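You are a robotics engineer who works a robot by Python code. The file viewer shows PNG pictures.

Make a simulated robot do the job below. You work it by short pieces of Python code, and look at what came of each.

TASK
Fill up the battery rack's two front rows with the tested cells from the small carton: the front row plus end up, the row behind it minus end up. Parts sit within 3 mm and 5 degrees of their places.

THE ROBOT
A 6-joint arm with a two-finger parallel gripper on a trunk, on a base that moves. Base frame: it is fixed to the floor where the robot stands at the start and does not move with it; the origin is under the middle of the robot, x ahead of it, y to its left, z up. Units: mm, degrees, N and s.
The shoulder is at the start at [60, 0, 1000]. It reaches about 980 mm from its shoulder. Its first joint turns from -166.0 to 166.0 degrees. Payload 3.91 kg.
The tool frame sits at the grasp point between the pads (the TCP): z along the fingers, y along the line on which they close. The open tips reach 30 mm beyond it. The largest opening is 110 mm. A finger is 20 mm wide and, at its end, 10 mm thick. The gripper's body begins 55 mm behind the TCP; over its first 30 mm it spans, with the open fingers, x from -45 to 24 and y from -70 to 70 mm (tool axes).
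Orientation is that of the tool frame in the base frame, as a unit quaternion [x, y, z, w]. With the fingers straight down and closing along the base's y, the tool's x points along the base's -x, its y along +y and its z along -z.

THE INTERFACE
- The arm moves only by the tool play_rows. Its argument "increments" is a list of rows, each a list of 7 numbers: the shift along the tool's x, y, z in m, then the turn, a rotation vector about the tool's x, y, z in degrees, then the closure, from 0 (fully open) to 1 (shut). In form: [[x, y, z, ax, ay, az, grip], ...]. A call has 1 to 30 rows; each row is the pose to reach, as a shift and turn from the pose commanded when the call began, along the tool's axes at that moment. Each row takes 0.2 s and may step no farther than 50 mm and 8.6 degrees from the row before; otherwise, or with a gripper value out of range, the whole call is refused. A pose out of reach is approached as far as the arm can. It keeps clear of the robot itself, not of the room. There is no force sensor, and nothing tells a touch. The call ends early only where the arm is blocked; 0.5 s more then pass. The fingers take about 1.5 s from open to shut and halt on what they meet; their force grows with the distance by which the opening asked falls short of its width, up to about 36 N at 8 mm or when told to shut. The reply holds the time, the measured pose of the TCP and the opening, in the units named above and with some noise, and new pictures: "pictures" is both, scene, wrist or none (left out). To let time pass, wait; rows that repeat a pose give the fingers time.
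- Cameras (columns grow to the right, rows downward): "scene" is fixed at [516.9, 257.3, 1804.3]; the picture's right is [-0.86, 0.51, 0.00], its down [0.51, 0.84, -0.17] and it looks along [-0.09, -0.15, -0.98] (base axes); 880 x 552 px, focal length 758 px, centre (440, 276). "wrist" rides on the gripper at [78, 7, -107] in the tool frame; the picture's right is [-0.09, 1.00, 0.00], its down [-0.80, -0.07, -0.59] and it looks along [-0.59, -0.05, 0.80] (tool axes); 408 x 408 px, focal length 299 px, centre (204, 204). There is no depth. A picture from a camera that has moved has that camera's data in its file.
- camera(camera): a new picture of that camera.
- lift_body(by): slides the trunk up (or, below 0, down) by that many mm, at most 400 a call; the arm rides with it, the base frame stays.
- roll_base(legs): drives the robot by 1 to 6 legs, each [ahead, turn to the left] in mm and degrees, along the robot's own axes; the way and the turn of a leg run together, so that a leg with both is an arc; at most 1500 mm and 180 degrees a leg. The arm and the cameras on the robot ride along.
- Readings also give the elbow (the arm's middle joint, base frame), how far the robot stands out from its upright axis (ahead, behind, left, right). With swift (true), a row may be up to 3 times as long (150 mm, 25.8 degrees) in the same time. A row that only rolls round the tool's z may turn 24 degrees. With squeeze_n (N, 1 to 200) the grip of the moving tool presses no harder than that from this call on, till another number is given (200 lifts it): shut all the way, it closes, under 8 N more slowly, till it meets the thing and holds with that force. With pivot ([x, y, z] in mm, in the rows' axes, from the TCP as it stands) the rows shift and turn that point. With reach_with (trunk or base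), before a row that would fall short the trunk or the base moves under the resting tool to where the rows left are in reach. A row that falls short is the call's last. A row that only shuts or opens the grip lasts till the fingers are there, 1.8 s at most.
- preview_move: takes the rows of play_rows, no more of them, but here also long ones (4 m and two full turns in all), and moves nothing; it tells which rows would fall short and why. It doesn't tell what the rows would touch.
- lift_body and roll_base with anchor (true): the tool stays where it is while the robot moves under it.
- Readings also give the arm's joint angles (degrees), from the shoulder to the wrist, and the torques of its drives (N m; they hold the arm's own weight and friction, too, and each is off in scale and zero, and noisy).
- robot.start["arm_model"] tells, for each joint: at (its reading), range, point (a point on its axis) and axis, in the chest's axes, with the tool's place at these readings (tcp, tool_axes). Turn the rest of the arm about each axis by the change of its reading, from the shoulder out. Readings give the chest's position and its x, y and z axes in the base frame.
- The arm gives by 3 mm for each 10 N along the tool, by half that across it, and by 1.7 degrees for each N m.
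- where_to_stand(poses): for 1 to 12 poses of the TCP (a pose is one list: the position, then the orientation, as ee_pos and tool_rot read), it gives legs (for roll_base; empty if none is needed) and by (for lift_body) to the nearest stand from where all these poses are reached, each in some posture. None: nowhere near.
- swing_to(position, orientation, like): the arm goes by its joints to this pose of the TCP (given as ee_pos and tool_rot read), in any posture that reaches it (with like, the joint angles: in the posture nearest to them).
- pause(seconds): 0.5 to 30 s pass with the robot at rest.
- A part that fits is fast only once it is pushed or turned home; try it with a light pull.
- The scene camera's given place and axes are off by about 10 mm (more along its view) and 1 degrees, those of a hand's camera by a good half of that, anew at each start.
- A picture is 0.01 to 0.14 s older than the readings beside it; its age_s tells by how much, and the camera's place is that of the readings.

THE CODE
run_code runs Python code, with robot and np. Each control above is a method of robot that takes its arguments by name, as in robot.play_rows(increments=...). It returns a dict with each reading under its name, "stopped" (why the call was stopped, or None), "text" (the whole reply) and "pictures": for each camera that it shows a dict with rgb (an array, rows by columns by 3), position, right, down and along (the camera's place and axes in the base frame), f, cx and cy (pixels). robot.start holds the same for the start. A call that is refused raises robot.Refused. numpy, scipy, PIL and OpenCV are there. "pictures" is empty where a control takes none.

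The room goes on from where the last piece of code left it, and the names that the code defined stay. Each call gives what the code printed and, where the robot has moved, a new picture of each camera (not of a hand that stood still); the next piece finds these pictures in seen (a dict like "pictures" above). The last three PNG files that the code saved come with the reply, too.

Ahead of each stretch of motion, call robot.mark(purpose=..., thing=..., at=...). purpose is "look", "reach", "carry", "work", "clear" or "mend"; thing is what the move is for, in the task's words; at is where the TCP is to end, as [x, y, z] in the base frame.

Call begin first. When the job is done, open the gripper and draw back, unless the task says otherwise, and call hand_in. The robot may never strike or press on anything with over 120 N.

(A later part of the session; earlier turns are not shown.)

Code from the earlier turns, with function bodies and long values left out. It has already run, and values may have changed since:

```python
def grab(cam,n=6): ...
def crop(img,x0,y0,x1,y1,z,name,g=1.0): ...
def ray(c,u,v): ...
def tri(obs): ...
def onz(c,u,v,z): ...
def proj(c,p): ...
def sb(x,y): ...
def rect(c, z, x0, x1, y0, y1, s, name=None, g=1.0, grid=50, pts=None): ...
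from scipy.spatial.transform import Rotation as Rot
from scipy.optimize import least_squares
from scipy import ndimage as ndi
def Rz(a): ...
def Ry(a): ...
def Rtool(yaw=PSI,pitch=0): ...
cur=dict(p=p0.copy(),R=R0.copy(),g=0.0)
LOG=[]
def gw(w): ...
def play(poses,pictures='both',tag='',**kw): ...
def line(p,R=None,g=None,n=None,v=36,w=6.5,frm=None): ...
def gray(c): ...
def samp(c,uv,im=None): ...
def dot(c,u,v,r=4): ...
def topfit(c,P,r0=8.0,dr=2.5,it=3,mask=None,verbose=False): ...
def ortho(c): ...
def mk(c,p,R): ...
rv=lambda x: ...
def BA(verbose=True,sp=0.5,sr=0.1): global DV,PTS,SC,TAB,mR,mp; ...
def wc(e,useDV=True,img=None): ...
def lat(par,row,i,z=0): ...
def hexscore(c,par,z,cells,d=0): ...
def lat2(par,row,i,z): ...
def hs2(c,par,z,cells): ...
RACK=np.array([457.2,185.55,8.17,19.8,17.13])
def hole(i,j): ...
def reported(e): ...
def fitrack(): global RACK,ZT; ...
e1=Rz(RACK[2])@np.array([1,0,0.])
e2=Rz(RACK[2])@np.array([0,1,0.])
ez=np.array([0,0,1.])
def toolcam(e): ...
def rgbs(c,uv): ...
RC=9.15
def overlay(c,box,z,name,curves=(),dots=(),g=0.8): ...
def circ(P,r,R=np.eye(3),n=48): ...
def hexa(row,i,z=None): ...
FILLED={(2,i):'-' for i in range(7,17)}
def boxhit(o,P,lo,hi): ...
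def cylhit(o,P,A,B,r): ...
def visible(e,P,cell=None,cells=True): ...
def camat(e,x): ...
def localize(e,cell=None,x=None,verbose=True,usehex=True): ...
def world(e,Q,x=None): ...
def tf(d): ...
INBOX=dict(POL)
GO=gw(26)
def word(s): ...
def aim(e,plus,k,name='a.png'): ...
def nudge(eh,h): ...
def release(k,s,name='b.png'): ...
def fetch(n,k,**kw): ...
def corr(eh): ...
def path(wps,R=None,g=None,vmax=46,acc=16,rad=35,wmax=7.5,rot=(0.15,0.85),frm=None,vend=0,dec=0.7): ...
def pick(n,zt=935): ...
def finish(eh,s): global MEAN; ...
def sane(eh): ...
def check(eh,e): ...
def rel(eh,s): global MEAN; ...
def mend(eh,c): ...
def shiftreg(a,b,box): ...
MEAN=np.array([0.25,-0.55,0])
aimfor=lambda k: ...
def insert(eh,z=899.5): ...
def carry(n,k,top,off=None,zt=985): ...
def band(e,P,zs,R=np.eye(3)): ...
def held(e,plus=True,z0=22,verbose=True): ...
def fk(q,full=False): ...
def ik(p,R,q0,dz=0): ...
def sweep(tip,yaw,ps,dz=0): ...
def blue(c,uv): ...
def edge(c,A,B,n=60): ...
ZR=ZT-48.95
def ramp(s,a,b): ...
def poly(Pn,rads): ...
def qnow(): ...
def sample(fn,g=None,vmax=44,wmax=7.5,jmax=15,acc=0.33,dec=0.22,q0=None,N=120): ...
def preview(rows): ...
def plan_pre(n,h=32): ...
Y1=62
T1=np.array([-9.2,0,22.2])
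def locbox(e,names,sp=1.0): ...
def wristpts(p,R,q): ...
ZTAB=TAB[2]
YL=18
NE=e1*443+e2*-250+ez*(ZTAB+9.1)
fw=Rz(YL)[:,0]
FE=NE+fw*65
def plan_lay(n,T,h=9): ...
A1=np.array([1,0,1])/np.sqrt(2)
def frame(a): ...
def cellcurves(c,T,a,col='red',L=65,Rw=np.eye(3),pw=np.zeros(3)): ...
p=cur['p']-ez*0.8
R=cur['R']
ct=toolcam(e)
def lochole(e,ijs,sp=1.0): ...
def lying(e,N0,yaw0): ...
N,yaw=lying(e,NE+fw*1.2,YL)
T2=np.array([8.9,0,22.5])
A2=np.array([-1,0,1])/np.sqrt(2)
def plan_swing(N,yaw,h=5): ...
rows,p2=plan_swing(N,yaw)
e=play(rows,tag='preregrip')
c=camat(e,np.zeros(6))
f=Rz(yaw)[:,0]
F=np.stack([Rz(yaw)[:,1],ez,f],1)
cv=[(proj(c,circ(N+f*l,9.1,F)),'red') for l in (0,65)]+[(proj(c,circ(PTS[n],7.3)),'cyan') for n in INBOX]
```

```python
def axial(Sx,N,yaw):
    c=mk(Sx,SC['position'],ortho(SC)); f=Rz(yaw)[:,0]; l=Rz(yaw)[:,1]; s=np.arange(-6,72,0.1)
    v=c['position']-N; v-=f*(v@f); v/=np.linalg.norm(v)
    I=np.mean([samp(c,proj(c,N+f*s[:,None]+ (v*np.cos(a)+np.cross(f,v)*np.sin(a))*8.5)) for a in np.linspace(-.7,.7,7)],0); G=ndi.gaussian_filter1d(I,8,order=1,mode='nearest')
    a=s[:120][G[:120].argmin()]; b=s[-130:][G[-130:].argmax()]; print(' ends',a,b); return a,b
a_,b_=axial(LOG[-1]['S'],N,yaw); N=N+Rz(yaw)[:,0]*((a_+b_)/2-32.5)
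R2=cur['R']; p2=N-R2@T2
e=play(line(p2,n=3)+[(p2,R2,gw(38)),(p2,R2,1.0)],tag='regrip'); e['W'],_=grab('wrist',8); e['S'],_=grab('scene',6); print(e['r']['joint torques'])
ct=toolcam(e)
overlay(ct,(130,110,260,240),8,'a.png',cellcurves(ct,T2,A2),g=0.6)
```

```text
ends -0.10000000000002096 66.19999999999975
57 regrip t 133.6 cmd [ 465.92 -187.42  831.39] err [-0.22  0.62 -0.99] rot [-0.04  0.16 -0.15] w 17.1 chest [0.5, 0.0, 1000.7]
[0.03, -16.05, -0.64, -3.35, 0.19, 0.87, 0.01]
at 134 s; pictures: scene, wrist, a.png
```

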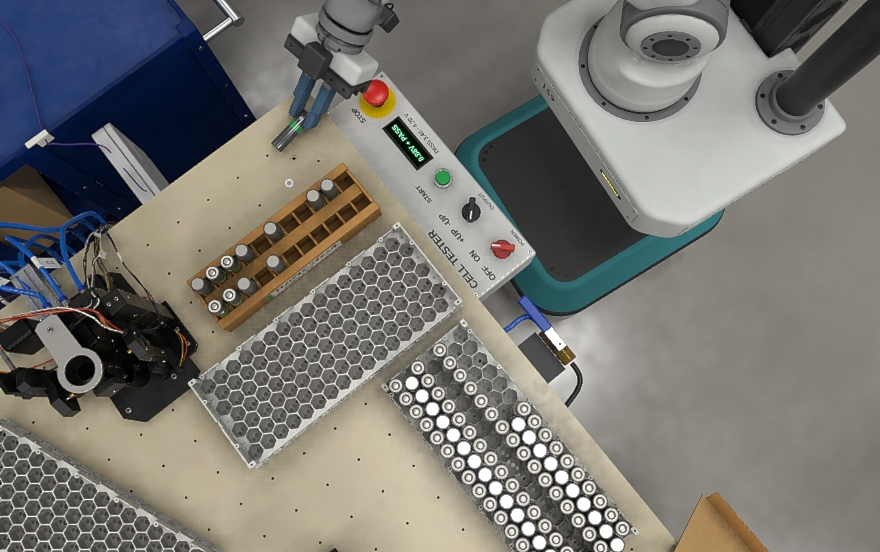

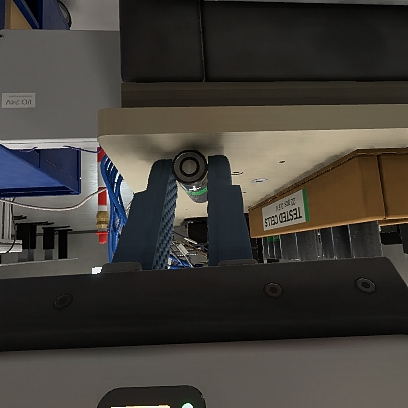

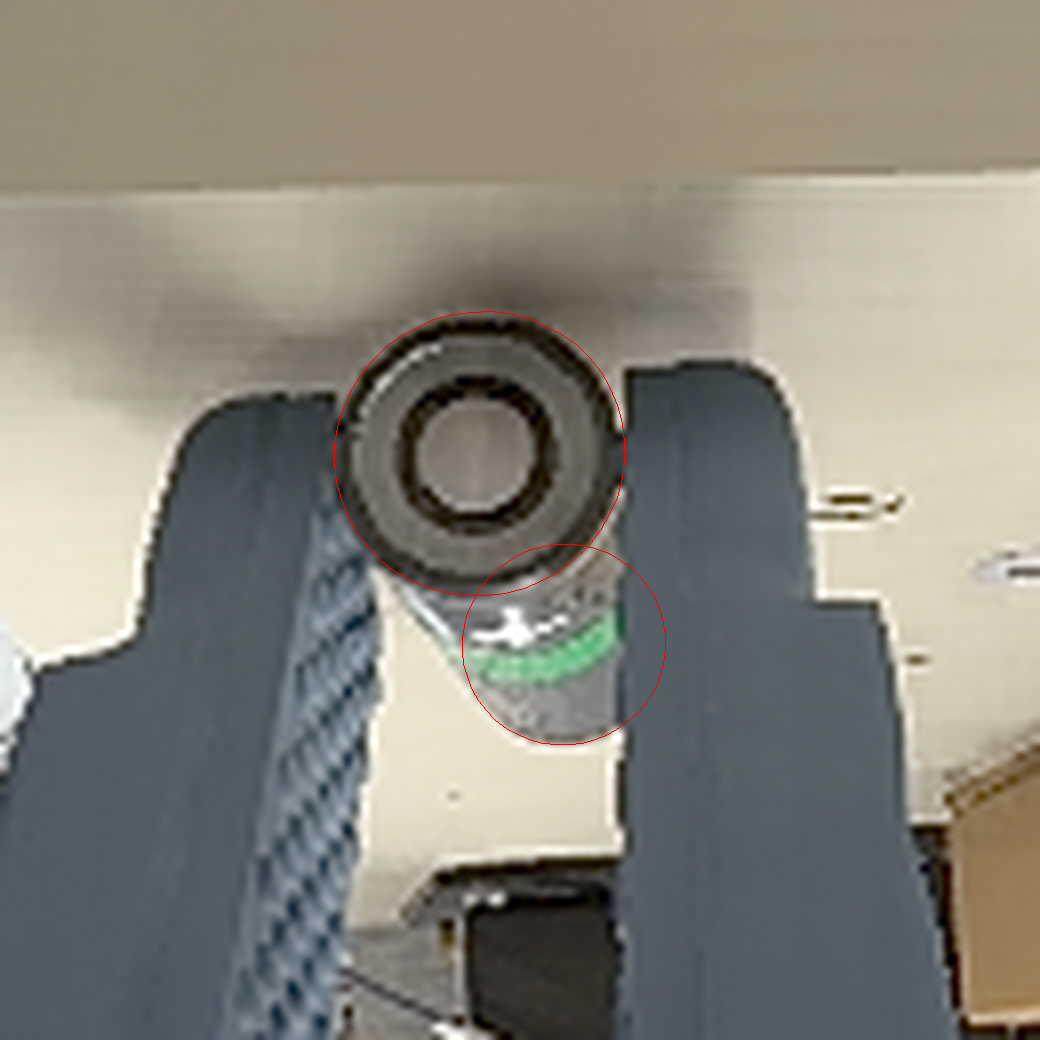

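```python
F2=np.stack([np.cross([0,1,0],A2),[0,1,0],A2],1)   # cell frame in tool axes
def held2(e,B0=None,sign=1,verbose=True):
    ct=toolcam(e); c2=mk(ct,F2.T@(mp-T2),F2.T@mR)   # camera in the cell frame, origin T2
    P,r,er=topfit(c2,[0,0,0.],7.5,1.5); P,r,er=topfit(c2,P,7.5,1.0)
    o=c2['position']; B=np.array([P[0],P[1],65.]) if B0 is None else F2.T@(B0-T2)
    a=np.arctan2(o[1],o[0])+np.sign(o[0])*0+np.radians(np.linspace(-75,75,61)); D=np.stack([np.cos(a),np.sin(a),0*a],1)
    Q=(B+D*10.3)@F2.T+T2; ok=np.ones(len(a),bool)
    for s in(1,-1): ys=sorted([s*8.6,s*28]); ok&=~boxhit(mp,Q,[-11,ys[0],-60],[11,ys[1],31])
    D=D[ok]
    for dr in (1.3,0.9,0.8):
        rs=np.arange(RC-dr,RC+dr,0.05); I=samp(c2,proj(c2,B+D[:,None]*rs[None,:,None]))
        G=sign*ndi.gaussian_filter1d(I,6,axis=1,order=1,mode='nearest'); j=G.argmax(1); m=G.max(1)>0.3*np.median(G.max(1)); E=(D[:,:2]*rs[j][:,None])[m]
        f=least_squares(lambda x:np.hypot(*(E-x).T)-RC,[0,0],loss='cauchy',f_scale=.15); pts=B+np.c_[E,0*E[:,0]]; B[:2]+=f.x
    if verbose: print(' cell frame: top',P,round(r,2),'foot',B,'n',len(E),'res',np.median(abs(f.fun)).round(2))
    return P@F2.T+T2,B@F2.T+T2,pts@F2.T+T2
eg=LOG[-1]; P2,B2,pts=held2(eg); print(F2)
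R3=Rtool(RACK[2],45)
def plan_rack(k,B,yaw,h=6.5):
    T0=cur['p']+cur['R']@T2; Te=lat(RACK,*k,ZR+h)-R3@(B-T2)-np.r_[MEAN[:2],0]
    f=poly([T0,[T0[0],T0[1],965],[Te[0],Te[1],968],Te],[55,32])
    def fn(s):
        R=Rtool(yaw+(RACK[2]-yaw)*ramp(s,.3,.8),-45+90*ramp(s,.07,.84)); return f(s)-R@T2,R
    return sample(fn,dec=0.15)
rows=plan_rack((1,5),P2+65*A2,yaw); preview(rows)
for p,R,g in rows: print(p+R@T2,p+R@(T2+65*A2),'cam',p+R@mp)
```

```text
cell frame: top [ 0.05 -0.3   0.  ] 7.66 foot [ 0.06  0.14 65.  ] n 32 res 0.05
[[ 0.71  0.   -0.71]
 [-0.    1.    0.  ]
 [ 0.71  0.    0.71]]
rows 25 joints min [ -28.    4.   83.   -2.   31. -162.] max [ 41.  46. 137. 109. 100.  16.] end [-28.  46.  84.  14.  93.  15.] min|j6| 31.0
every row is in reach
[ 475.1  -184.56  816.24] [ 537.15 -165.2   816.24] cam [ 333.14 -213.45  856.32]
[ 475.1  -184.56  836.39] [ 537.15 -165.2   836.39] cam [ 333.14 -213.45  876.47]
[ 475.1  -184.56  866.94] [ 537.14 -165.2   865.85] cam [ 333.8  -213.24  909.45]
[ 475.1  -184.56  895.9 ] [ 537.01 -165.25  891.46] cam [ 336.07 -212.53  945.73]
[ 475.03 -183.59  919.27] [ 536.62 -164.38  911.29] cam [ 338.81 -210.69  976.74]
[ 474.4  -174.17  938.52] [ 535.41 -155.14  926.69] cam [ 341.69 -200.17 1004.16]
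[ 473.24 -157.13  951.43] [ 533.37 -138.38  935.34] cam [ 345.03 -181.74 1025.92]
[ 471.88 -136.94  958.84] [ 530.71 -118.59  938.16] cam [ 349.24 -159.8  1042.7 ]
[ 470.39 -114.9   963.15] [527.4  -97.19 937.44] cam [ 354.76 -135.42 1056.98]
[468.71 -90.06 965.34] [523.18 -73.57 933.94] cam [ 362.22 -106.94 1070.08]
[466.77 -61.33 965.82] [517.51 -46.64 927.95] cam [ 372.61  -73.29 1082.39]
[464.75 -31.55 966.02] [510.74 -19.03 921.83] cam [ 385.22  -37.98 1093.41]
[462.76  -1.98 966.22] [503.24   8.26 916.41] cam [ 399.17   -2.9  1102.42]
[460.73  28.   966.42] [495.03  35.95 911.78] cam [ 414.18   32.29 1109.29]
[458.62  59.14 966.63] [486.14  64.91 908.03] cam [ 429.96   68.14 1113.91]
[456.36  92.56 966.85] [476.6   96.36 905.2 ] cam [ 446.15  105.6  1116.25]
[453.81 130.28 967.11] [466.41 132.36 903.37] cam [ 462.26  146.57 1116.3 ]
[450.97 172.35 967.39] [456.47 173.16 902.62] cam [ 476.14  190.91 1114.41]
[448.25 212.5  967.28] [449.03 212.61 902.29] cam [ 484.16  232.4  1111.88]
[446.01 245.7  960.91] [446.01 245.7  895.91] cam [ 483.65  265.85 1105.04]
[444.8  263.56 941.09] [444.8  263.56 876.09] cam [ 482.44  283.7  1085.21]
[444.77 264.05 919.4 ] [444.77 264.05 854.4 ] cam [ 482.41  284.19 1063.53]
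[444.77 264.05 903.95] [444.77 264.05 838.95] cam [ 482.41  284.19 1048.08]
[444.77 264.05 895.45] [444.77 264.05 830.45] cam [ 482.41  284.19 1039.57]
[444.77 264.05 891.35] [444.77 264.05 826.35] cam [ 482.41  284.19 1035.48]
at 134 s; pictures: scene, wrist
```

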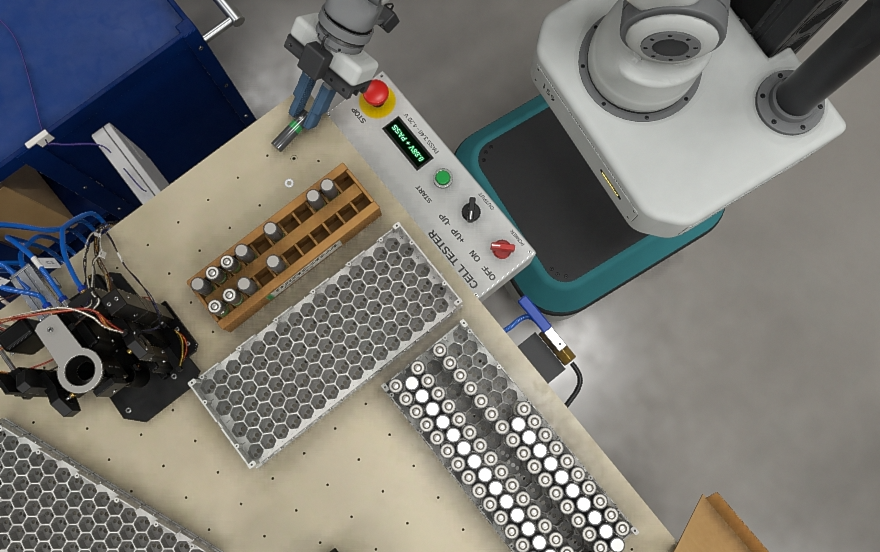

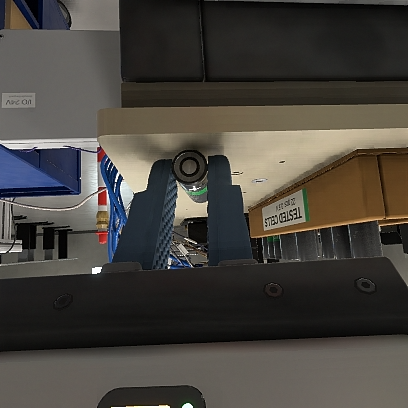

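```python
robot.mark(purpose='carry',thing='turned-over cell to the front row of the battery rack',at=list(map(float,rows[-1][0]-ez*15)))
e=play(rows,tag='tilthover5')
def aim2(e,k,name='a.png'):
    e['W'],_=grab('wrist',8); P,B,pts=held2(e,sign=-1); e['cell']=(P,B); x=localize(e,(P,B)); e['k']=k
    e['d']=world(e,B)-lat(RACK,*k,ZR); print(' foot off',tf(e['d']),'top off',tf(world(e,P)-lat(RACK,*k,ZR)))
    ct=toolcam(e); c=camat(e,x)
    overlay(ct,(125,125,265,255),8,name,[(proj(c,hexa(k[0],i)),'cyan') for i in (k[1]-1,k[1]) if i>0]+[(proj(ct,circ(B2,RC,F2)),'red')],[(proj(ct,pts),'yellow')],g=0.7); return e
eh=aim2(e,(1,5))
```

```text
58 tilthover5 t 139.0 cmd [466.76 267.15 900.97] err [ 0.94  1.05 -1.07] rot [-0.11  0.    0.09] w 17.1 chest [0.7, 0.1, 1000.7]
 cell frame: top [-0.3  -0.15  0.  ] 7.61 foot [-0.04 -0.06 65.  ] n 32 res 0.1
 pose err [ 0.18  0.35 -0.99  0.03 -0.12 -0.07] tops 10 0.1 walls 10 0.06
 foot off [0.09 1.18 5.46] top off [ 0.2   1.09 70.46]
at 139 s; pictures: scene, wrist, a.png
```

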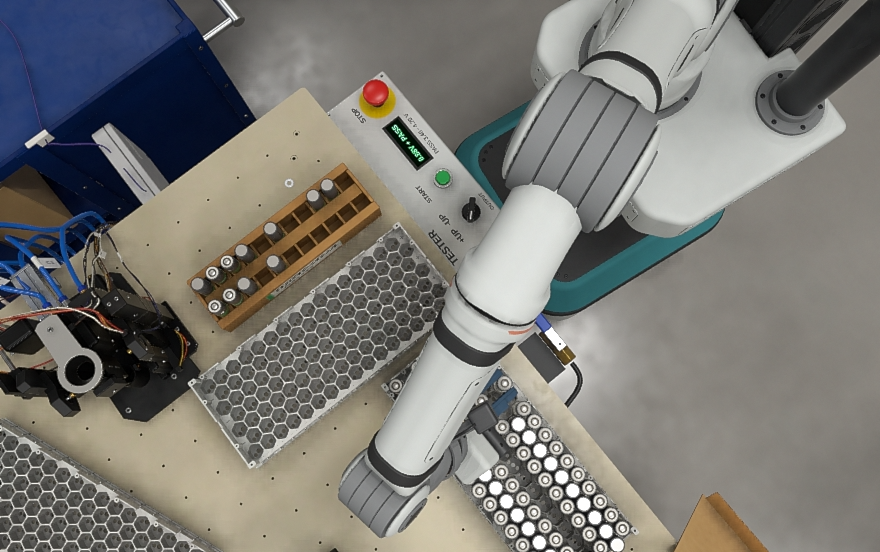

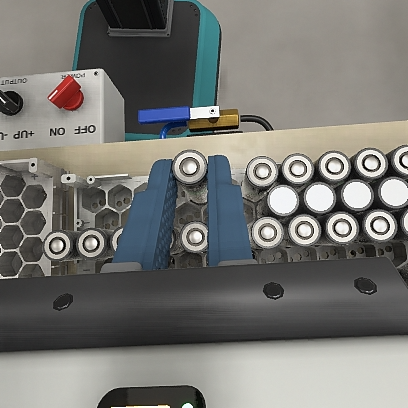

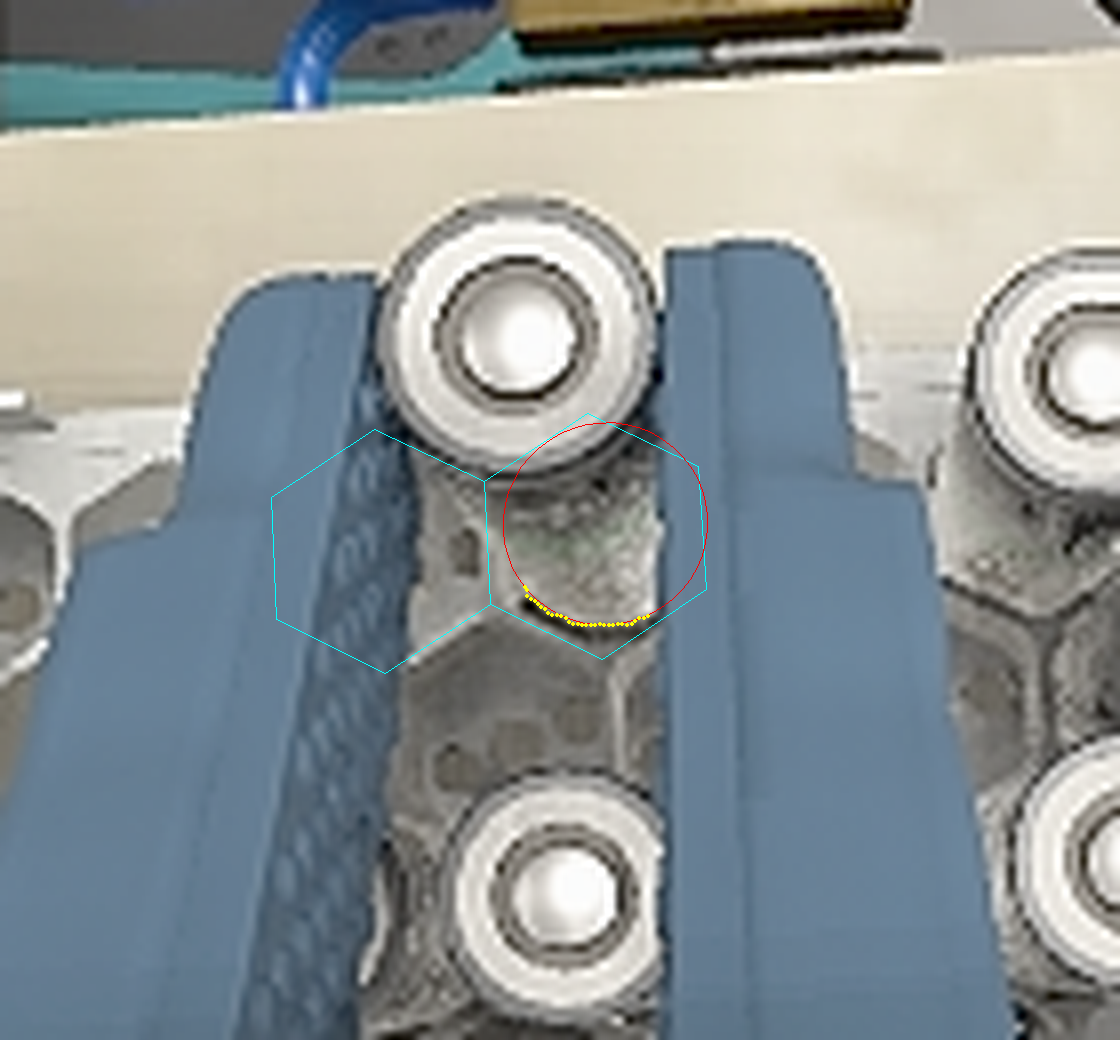

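```python
e=play(line(cur['p']-e2*0.95-ez*2.5,n=3),tag='nudge'); eh=aim2(e,(1,5))
```

```text
59 nudge t 139.7 cmd [466.89 266.2  898.47] err [-0.29  1.4  -1.17] rot [-0.05  0.01 -0.06] w 17.1 chest [0.6, 0.0, 1000.7]
 cell frame: top [-0.28 -0.16  0.  ] 7.61 foot [-0.02  0.09 65.  ] n 27 res 0.06
 pose err [-0.45  0.04 -0.31  0.   -0.11 -0.06] tops 10 0.09 walls 9 0.03
 foot off [-0.62  0.14  3.65] top off [-0.49 -0.1  68.65]
at 140 s; pictures: scene, wrist, a.png
```

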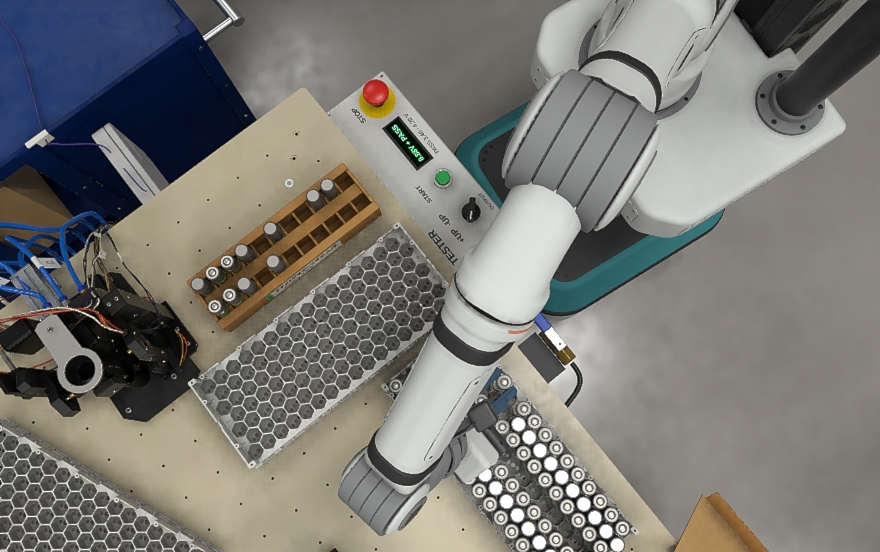

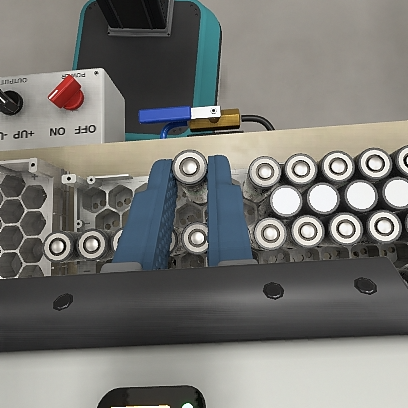

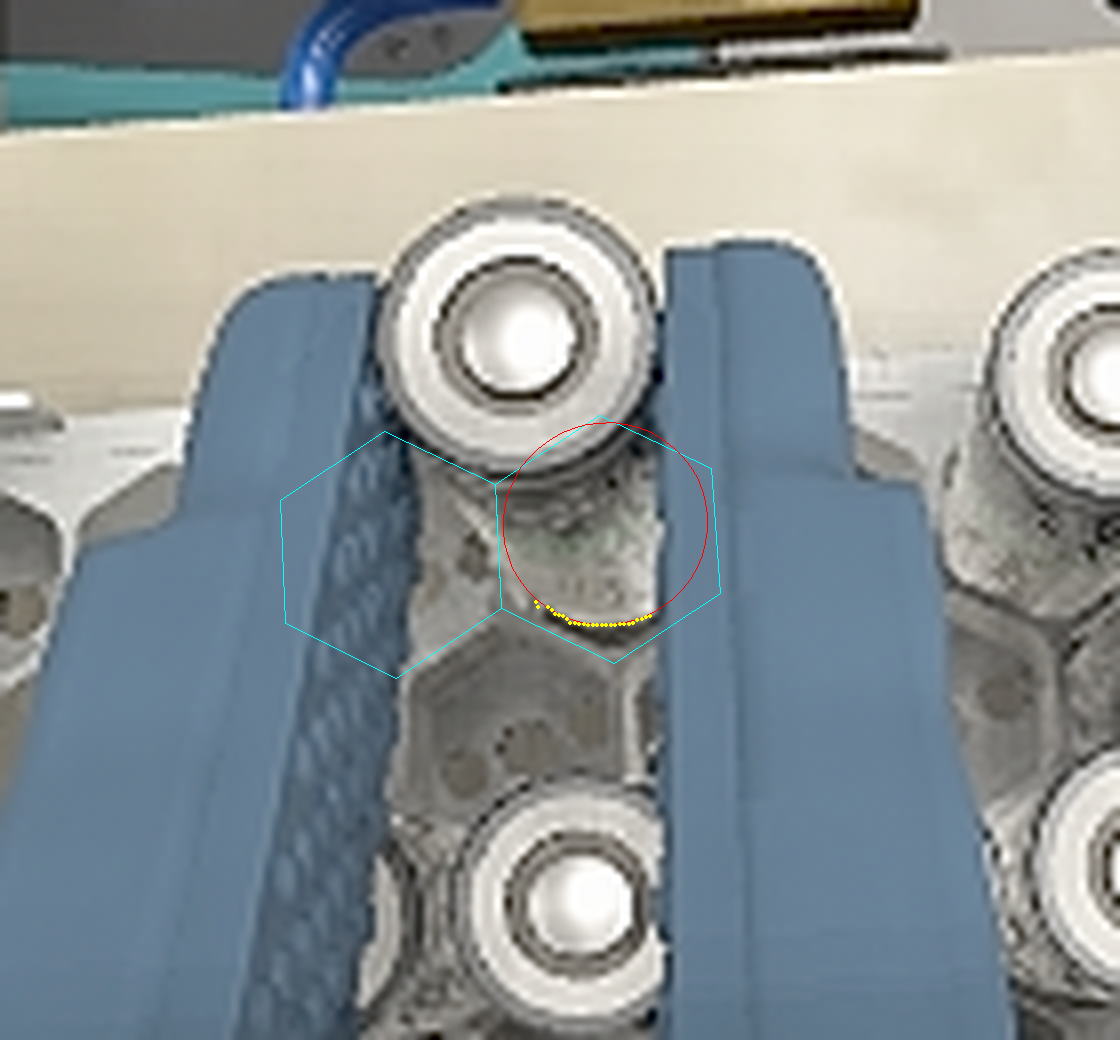

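```python
def insert2(eh,c,depth=5.5):
    p=cur['p'].copy(); D=eh['d'][2]+depth; R=cur['R']
    rows=[(p+c*t-ez*D*s,R,cur['g']) for t,s in zip((.85,1,1,1),(.12,.4,.72,1))]
    e=play(rows,tag='insert'); e['W'],_=grab('wrist',4); P,B=eh['cell']; localize(e,(P,B),x=eh['x'].copy()); e['d']=world(e,B)-lat(RACK,*eh['k'],ZR)
    print(' foot off',tf(e['d']),eh['r']['joint torques'],e['r']['joint torques']); return e
def release2(k):
    robot.mark(purpose='clear',thing='cell set in the battery rack',at=list(map(float,cur['p'])))
    e=play([(cur['p'],cur['R'],GO)],tag='open'); e['W'],_=grab('wrist',4); FILLED[k]='+'; x=localize(e); c=camat(e,x); P=lat(RACK,*k,ZT)
    Q,r,er=topfit(c,P,7.55,2.0); print(' seated',tf(Q-P),round(r,2),round(er,2)); overlay(c,(125,110,300,255),5,'b.png',[(proj(c,circ(P,7.6)),'cyan')]); return e
ei=insert2(eh,0.4*e1-0.12*e2)
if ei['d'][2]<-4 and abs(ei['r']['joint torques'][1]-eh['r']['joint torques'][1])<2.5: release2((1,5))
```

```text
60 insert t 140.8 cmd [467.3  266.14 889.32] err [-1.    1.56 -1.62] rot [-0.06  0.05 -0.05] w 17.1 chest [0.5, 0.0, 1000.7]
 pose err [-0.57 -0.22 -0.28 -0.   -0.23 -0.07] tops 11 0.15 walls 9 0.04
 foot off [-0.22 -0.25 -5.52] [0.34, -23.7, -0.52, -6.57, 0.2, 0.93, -0.01] [-0.08, -23.82, -0.54, -6.94, 0.18, 1.05, 0.06]
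61 open t 141.7 cmd [467.3  266.14 889.32] err [-0.8   1.76 -1.92] rot [-0.06  0.05 -0.05] w 25.8 chest [0.6, 0.0, 1000.7]
 pose err [-0.24 -0.09 -0.93  0.04 -0.16 -0.06] tops 10 0.09 walls 11 0.06
 seated [0.38 0.28 0.  ] 7.9 0.11
at 142 s; pictures: scene, wrist, b.png
```

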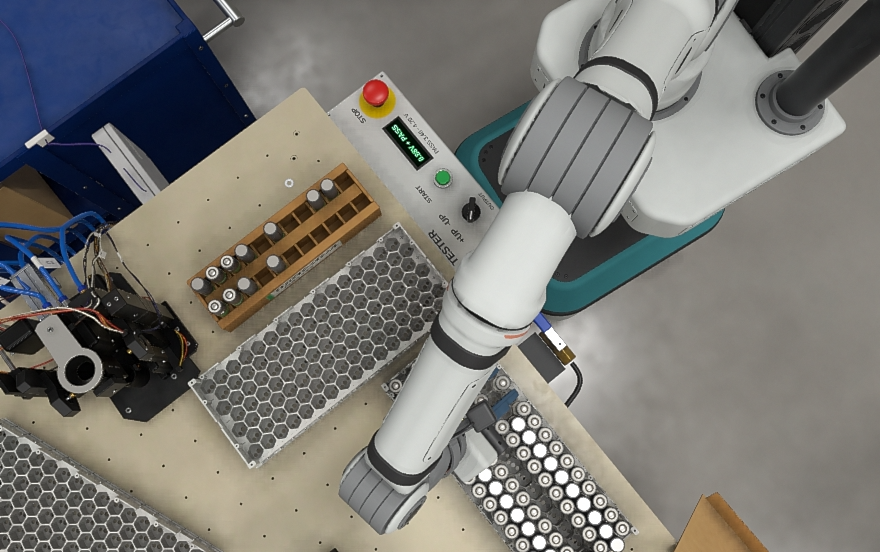

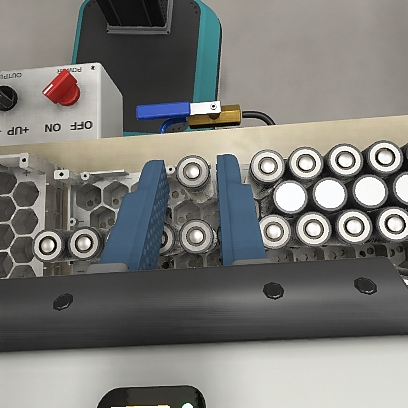

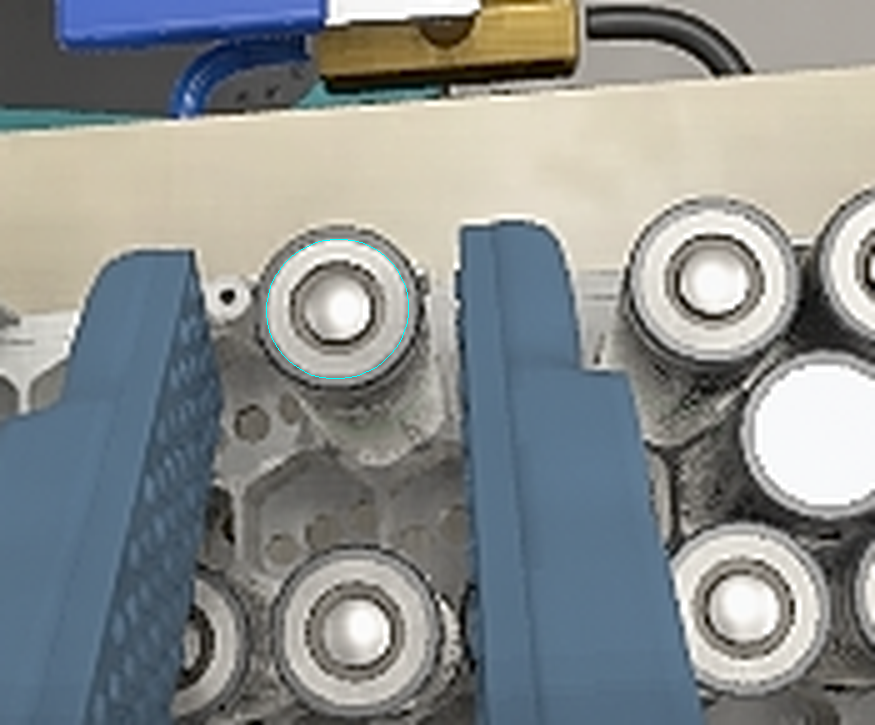

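```python
def plan_pre2(n,h=32):
    R1=Rtool(Y1,-45); pg=PTS[n]-R1@T1; pre=pg+ez*h; p=cur['p'].copy(); y0=RACK[2]
    f=poly([p,[p[0],p[1],940],[pre[0],pre[1],940],pre],[16,14])
    return sample(lambda s:(f(s),Rtool(y0+(Y1-y0)*ramp(s,.09,.7),45-90*ramp(s,.09,.95))),gw(34)),pg
rows,pg=plan_pre2('R6'); rows[0]=(*rows[0][:2],GO); rows[1]=(*rows[1][:2],GO); preview(rows)
print(np.array([np.r_[p,min((p+R@np.array([x,0,30]))[2] for x in(10,-10)),p-R[:,2]*205] for p,R,g in rows]))
```

```text
rows 21 joints min [ -27.   18.   84.   -5.   39. -131.] max [ 24.  47. 116.  61.  96.  15.] end [  24.   31.  111.   61.   54. -131.] min|j6| 39.0
every row is in reach
[[ 467.3   266.14  896.21  867.92  610.84  286.37 1041.17]
 [ 467.3   266.14  916.68  888.4   610.84  286.37 1061.64]
 [ 472.99  249.57  938.89  910.01  609.18  274.45 1090.08]
 [ 482.54  221.71  940.    910.08  602.4   254.81 1102.98]
 [ 489.97  200.04  940.    909.28  592.23  238.41 1113.49]
 [ 496.48  181.06  940.    908.73  580.37  221.33 1122.67]
 [ 502.51  163.51  940.    908.43  567.79  202.19 1130.44]
 [ 508.26  146.73  940.    908.4   555.26  180.33 1136.69]
 [ 513.89  130.33  940.    908.65  543.43  155.43 1141.3 ]
 [ 519.5   113.97  940.    909.2   532.9   127.36 1144.12]
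 [ 525.2    97.35  940.    909.92  524.13   96.11 1144.99]
 [ 531.07   80.23  940.    909.07  517.52   61.89 1143.73]
 [ 536.93   63.15  940.    908.56  513.37   26.78 1140.37]
 [ 542.73   46.25  940.    908.38  511.28   -7.9  1135.2 ]
 [ 549.24   27.25  940.    908.51  510.44  -45.61 1127.64]
 [ 557.68    2.66  940.    909.11  508.42  -89.97 1116.12]
 [ 567.48  -25.93  940.    910.14  508.66 -136.57 1102.25]
 [ 577.16  -54.15  939.37  910.55  511.82 -177.03 1089.88]
 [ 582.77  -70.5   927.41  899.13  514.72 -198.49 1072.37]
 [ 582.81  -70.6   913.85  885.57  514.75 -198.59 1058.81]
 [ 582.81  -70.6   909.13  880.85  514.75 -198.59 1054.09]]
at 142 s; pictures: scene, wrist
```

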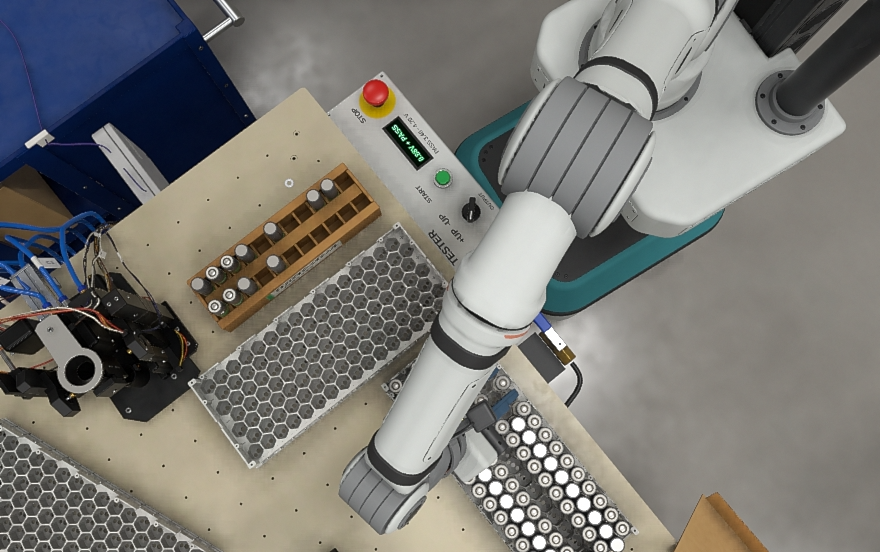

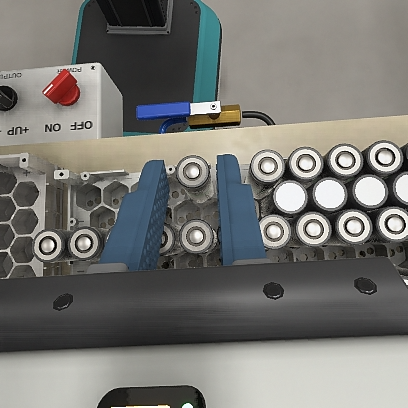

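```python
def plan_pre2(n):
    R1=Rtool(Y1,-45); pg=PTS[n]-R1@T1; p=cur['p'].copy(); y0=RACK[2]
    f=poly([p,[p[0],p[1],940],[pg[0],pg[1],940],pg],[16,18])
    return sample(lambda s:(f(s),Rtool(y0+(Y1-y0)*ramp(s,.085,.66),45-90*ramp(s,.085,.88))),gw(34),dec=0.15),pg
rows,pg=plan_pre2('R6'); rows[0]=(*rows[0][:2],GO); rows[1]=(*rows[1][:2],GO)
print(np.array([np.r_[p,min((p+R@np.array([x,0,30]))[2] for x in(10,-10)),Rot.from_matrix(R@rows[-1][1].T).magnitude()*57.3] for p,R,g in rows[-7:]]))
robot.mark(purpose='reach',thing='minus-up cell in the small carton, to be turned over',at=list(map(float,pg)))
R1=rows[-1][1]
e=play(rows+[(pg,R1,gw(34)),(pg,R1,1.0)],tag='gripR6'); e['W'],_=grab('wrist',6); del INBOX['R6']
c=camat(e,np.zeros(6))
overlay(c,(0,40,408,280),3.5,'a.png',[(proj(c,circ(PTS[n],7.3)),'cyan') for n in list(INBOX)+['R6']])
rows=plan_lay('R6',T1,h=-0.5)
for p,R,g in rows: print(p+R@T1,p+R@(T1+65*A1),'wrist',p-R[:,2]*205)
```

```text
rows 23 joints min [ -27.   18.   84.   -5.   39. -135.] max [ 24.  47. 117.  64.  96.  15.] end [  24.   35.  111.   64.   52. -135.] min|j6| 39.0
[[565.35 -19.7  940.   910.     8.13]
 [575.3  -48.71 939.27 910.37   2.63]
 [582.61 -70.03 926.25 897.97   0.  ]
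 [582.81 -70.6  904.85 876.56   0.  ]
 [582.81 -70.6  889.52 861.24   0.  ]
 [582.81 -70.6  880.57 852.28   0.  ]
 [582.81 -70.6  877.13 848.85   0.  ]]
62 gripR6 t 147.3 cmd [582.81 -70.6  877.13] err [ 0.49  0.3  -0.53] rot [-0.02  0.12  0.16] w 16.7 chest [0.6, 0.0, 1000.7]
rows 20 joints min [  11.   20.   81.  -20.   50. -135.] max [ 24.  53. 111.  64.  90. -20.] end [ 11.  53.  81. -20.  87. -20.] min|j6| 50.0
[593.23 -51.   875.02] [593.23 -51.   810.02] wrist [ 514.75 -198.59 1029.17]
[593.23 -51.   895.92] [593.23 -51.   830.92] wrist [ 514.75 -198.59 1050.06]
[593.23 -51.   929.73] [592.66 -52.08 864.74] wrist [ 516.13 -196.   1087.  ]
[586.9  -63.54 950.69] [582.48 -71.87 886.38] wrist [ 519.76 -189.81 1127.47]
[578.41 -80.37 952.97] [569.91 -95.48 890.33] wrist [ 519.58 -184.95 1146.12]
[571.41 -94.24 952.17] [ 558.31 -115.09  892.02] wrist [ 520.14 -175.79 1158.15]
[ 565.19 -106.57  951.1 ] [ 547.02 -132.12  894.16] wrist [ 523.42 -165.3  1166.76]
[ 559.43 -117.99  949.71] [ 535.82 -147.18  896.65] wrist [ 529.6  -154.87 1172.1 ]
[ 553.98 -128.79  947.36] [ 524.71 -160.53  898.77] wrist [ 538.66 -145.4  1173.62]
[ 548.81 -139.03  943.65] [ 513.83 -172.2   900.05] wrist [ 550.42 -137.5  1171.03]
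[ 544.01 -148.56  938.13] [ 503.41 -182.07  900.  ] wrist [ 564.65 -131.52 1163.93]
[ 539.85 -156.8   930.12] [ 493.93 -189.6   897.86] wrist [ 581.25 -127.22 1151.74]
[ 536.84 -162.75  919.29] [ 486.07 -193.89  893.26] wrist [ 600.2  -123.91 1134.19]
[ 535.45 -165.52  905.98] [ 480.44 -194.14  886.48] wrist [ 621.41 -120.8  1111.69]
[ 535.33 -165.76  890.52] [ 476.88 -191.19  877.8 ] wrist [ 643.96 -118.5  1084.6 ]
[ 535.33 -165.76  872.22] [ 474.46 -187.76  866.24] wrist [ 665.24 -118.8  1052.83]
[ 535.33 -165.76  850.1 ] [ 473.51 -185.84  849.67] wrist [ 680.89 -118.46 1018.26]
[ 535.33 -165.76  827.37] [ 473.51 -185.84  827.37] wrist [ 681.93 -118.12  994.53]
[ 535.33 -165.76  813.46] [ 473.51 -185.84  813.46] wrist [ 681.93 -118.12  980.62]
[ 535.33 -165.76  808.69] [ 473.51 -185.84  808.69] wrist [ 681.93 -118.12  975.85]
at 147 s; pictures: scene, wrist, a.png
```

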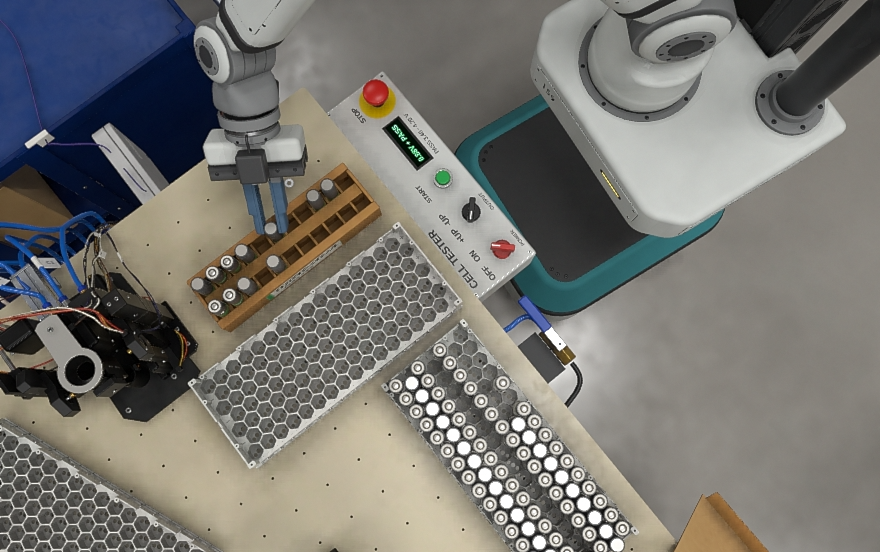

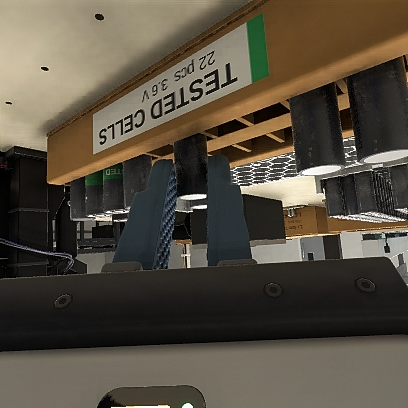

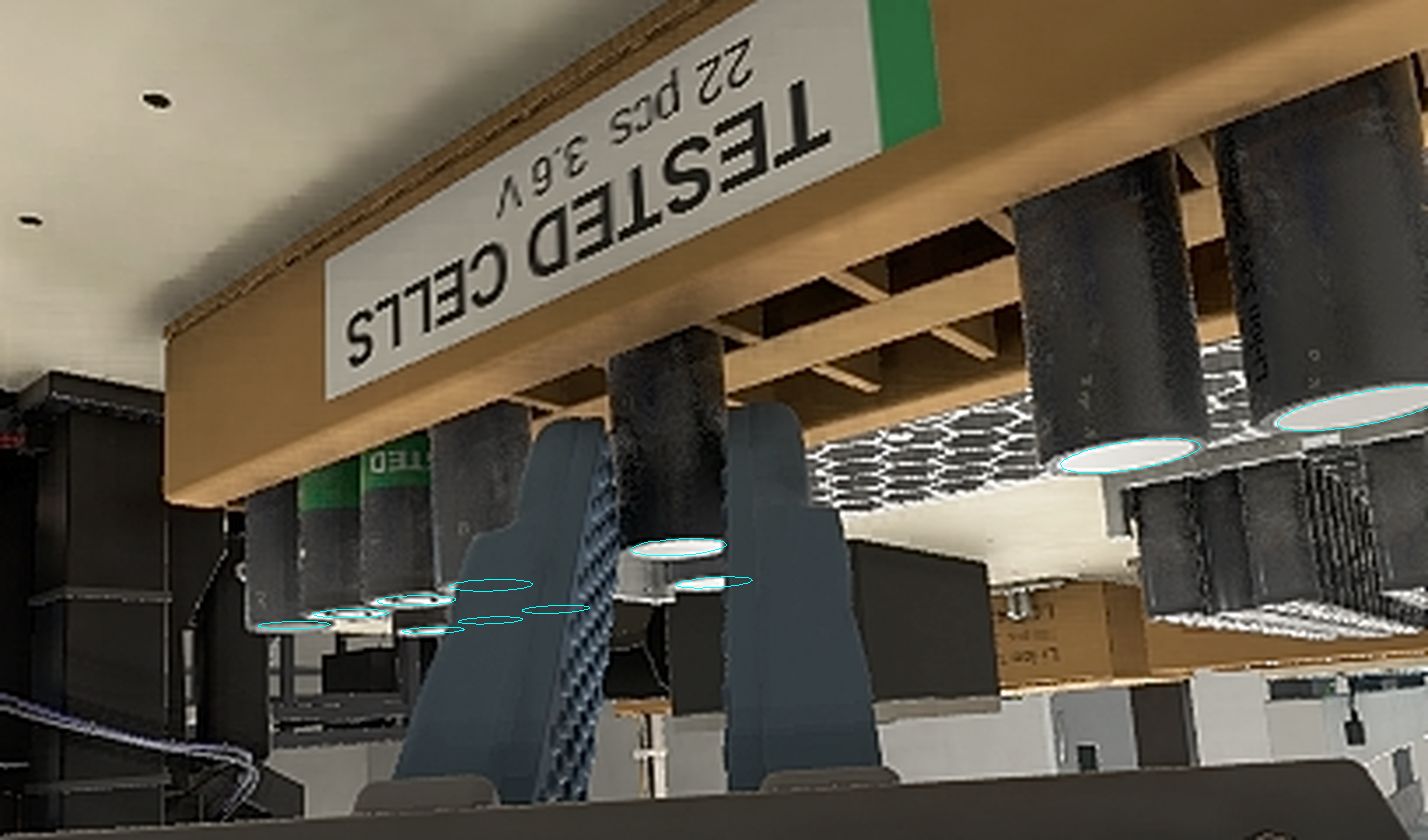

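```python
def plan_lay(n,T,h=0):
    P0=cur['p']+cur['R']@T; f=poly([P0,P0+ez*84,[FE[0],FE[1],P0[2]+72],FE+ez*h],[22,45])
    def fn(s):
        R=Rtool(Y1+(YL-Y1)*ramp(s,.3,.82),-45+90*ramp(s,.17,.86)); return f(s)-R@T,R
    return sample(fn,dec=0.12)
rows=plan_lay('R6',T1,h=0.3); print([round((p+R@T1)[2],1) for p,R,g in rows[-6:]])
robot.mark(purpose='carry',thing='minus-up cell to the bare table, to turn it over',at=list(map(float,rows[-1][0])))
e=play(rows,tag='ontable'); e['W'],_=grab('wrist',4); print(e['r']['joint torques'])
c=camat(e,np.zeros(6)); ct=toolcam(e)
overlay(ct,(110,50,310,260),5,'a.png',cellcurves(ct,T1,A1),[(proj(c,np.array([hole(i,j) for i in range(-1,3) for j in range(0,2)])),'cyan')])
```

```text
rows 22 joints min [  11.   21.   81.  -20.   49. -135.] max [ 24.  53. 111.  64.  91. -20.] end [ 11.  53.  81. -20.  87. -20.] min|j6| 49.0
[np.float64(868.3), np.float64(850.1), np.float64(832.5), np.float64(819.7), np.float64(812.1), np.float64(809.5)]
63 ontable t 152.1 cmd [ 544.07 -162.92  831.69] err [ 1.23 -0.18 -0.69] rot [-0.18  0.1   0.25] w 16.7 chest [0.5, 0.0, 1000.8]
[-0.51, -24.43, -0.49, -6.57, -0.27, 0.91, 0.06]
at 152 s; pictures: scene, wrist, a.png
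```

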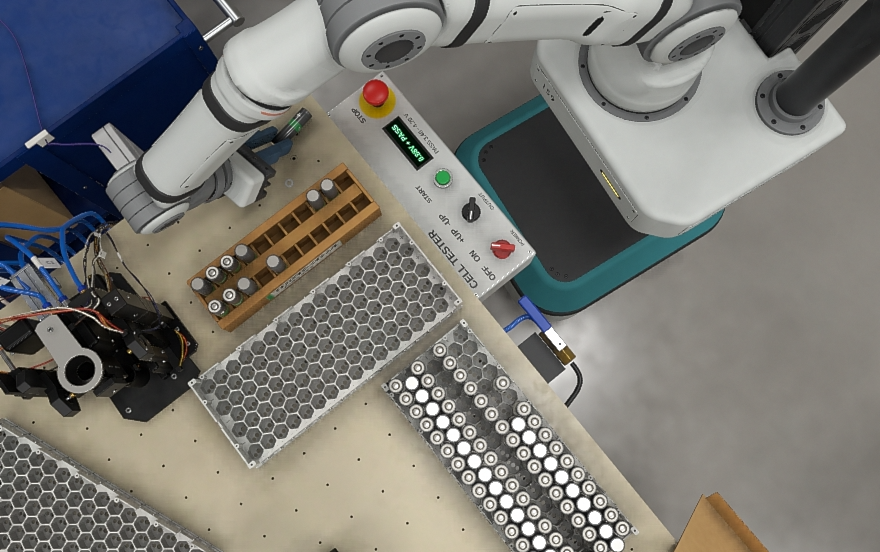

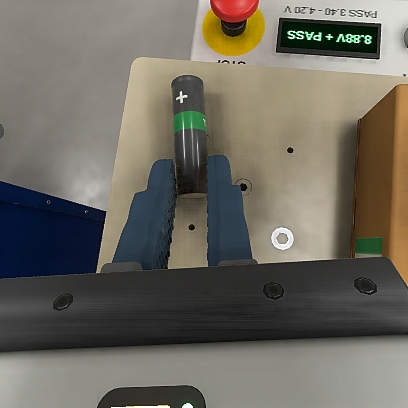

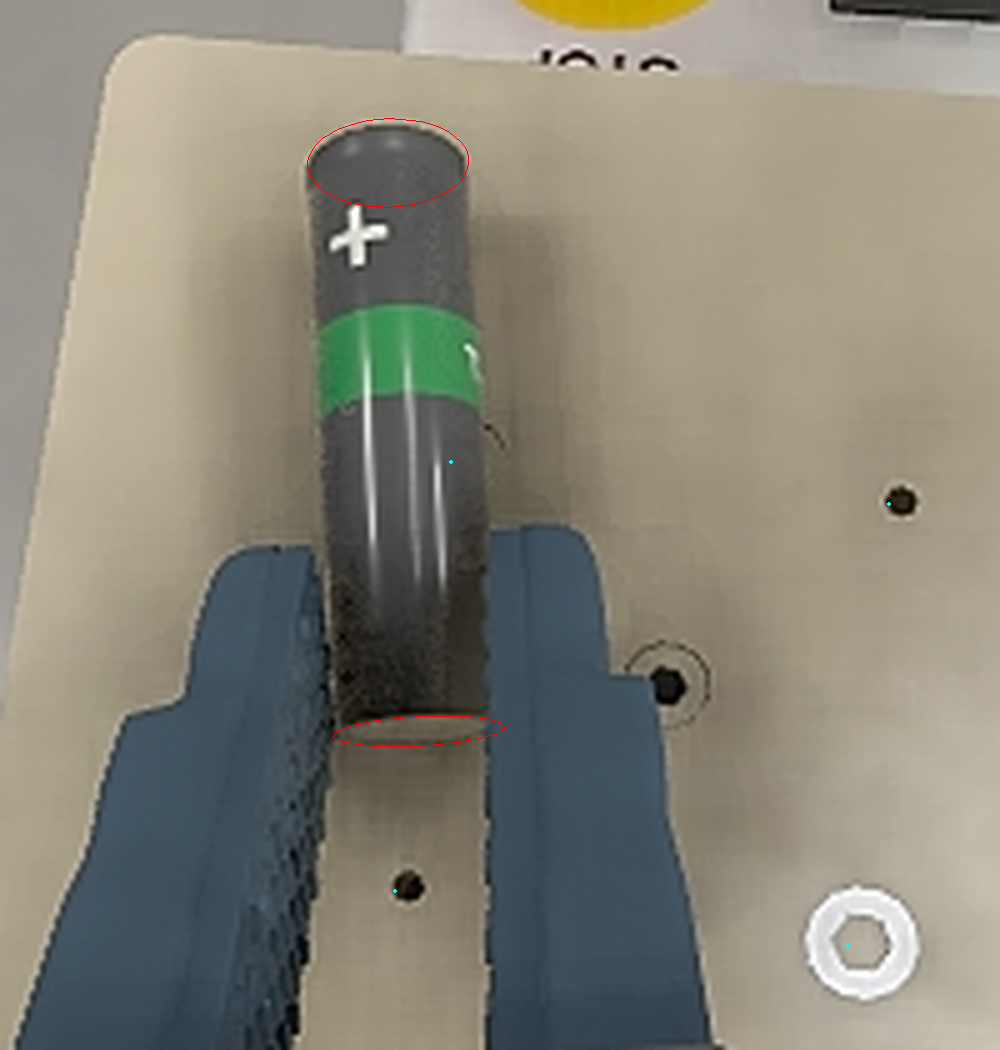

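```python
p=cur['p']-ez*1.0; R=cur['R']
robot.mark(purpose='clear',thing='cell laid on the table',at=list(map(float,p)))
e=play([(p,R,1.0),(p,R,gw(30))],tag='letgo'); e['W'],_=grab('wrist',4); print(e['r']['joint torques'])
lochole(e,[(-1,1),(0,0)]); N,yaw=lying(e,NE+fw*0.5,YL)
overlay(e['W'],(110,50,310,260),4,'b.png')
assert np.linalg.norm(N-NE)<4 and abs(yaw-YL)<3
N=N+Rz(yaw)[:,0]*0.5
rows,p2=plan_swing(N,yaw,h=4)
robot.mark(purpose='reach',thing='plus end of the cell lying on the table',at=list(map(float,p2)))
e=play(rows,tag='preregrip'); e['W'],_=grab('wrist',6); e['S'],_=grab('scene',6)
c=camat(e,np.zeros(6)); f=Rz(yaw)[:,0]; F=np.stack([Rz(yaw)[:,1],ez,f],1)
overlay(c,(110,100,280,240),6,'a.png',[(proj(c,circ(N+f*l,9.1,F)),'red') for l in (0,65)],g=0.6)
a_,b_=axial(e['S'],N,yaw)
```

```text
64 letgo t 152.9 cmd [ 544.07 -162.92  830.69] err [-0.27 -0.28  0.51] rot [-0.12  0.11  0.1 ] w 29.8 chest [0.6, 0.0, 1000.7]
[0.22, -25.53, -0.6, -6.05, -0.24, 0.84, 0.01]
 pose err [ 0.09 -0.54 -0.47 -0.03 -0.02 -0.01] [-0.05  0.05  0.02 -0.04]
 lying [ 474.52 -188.31   18.7 ] vs [ 473.98 -185.69] 18 res 0.66
rows 19 joints min [  11.   25.   81.  -20.   21. -160.] max [ 42.  53. 136. 105.  87. -20.] end [  42.   30.  136.  105.   39. -160.] min|j6| 21.0
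65 preregrip t 157.2 cmd [ 465.88 -191.24  835.39] err [ 0.32 -0.56  1.31] rot [0.14 0.1  0.17] w 37.8 chest [0.6, -0.2, 1000.7]
 ends -0.6000000000000192 65.89999999999975
at 157 s; pictures: scene, wrist, b.png, a.png
```

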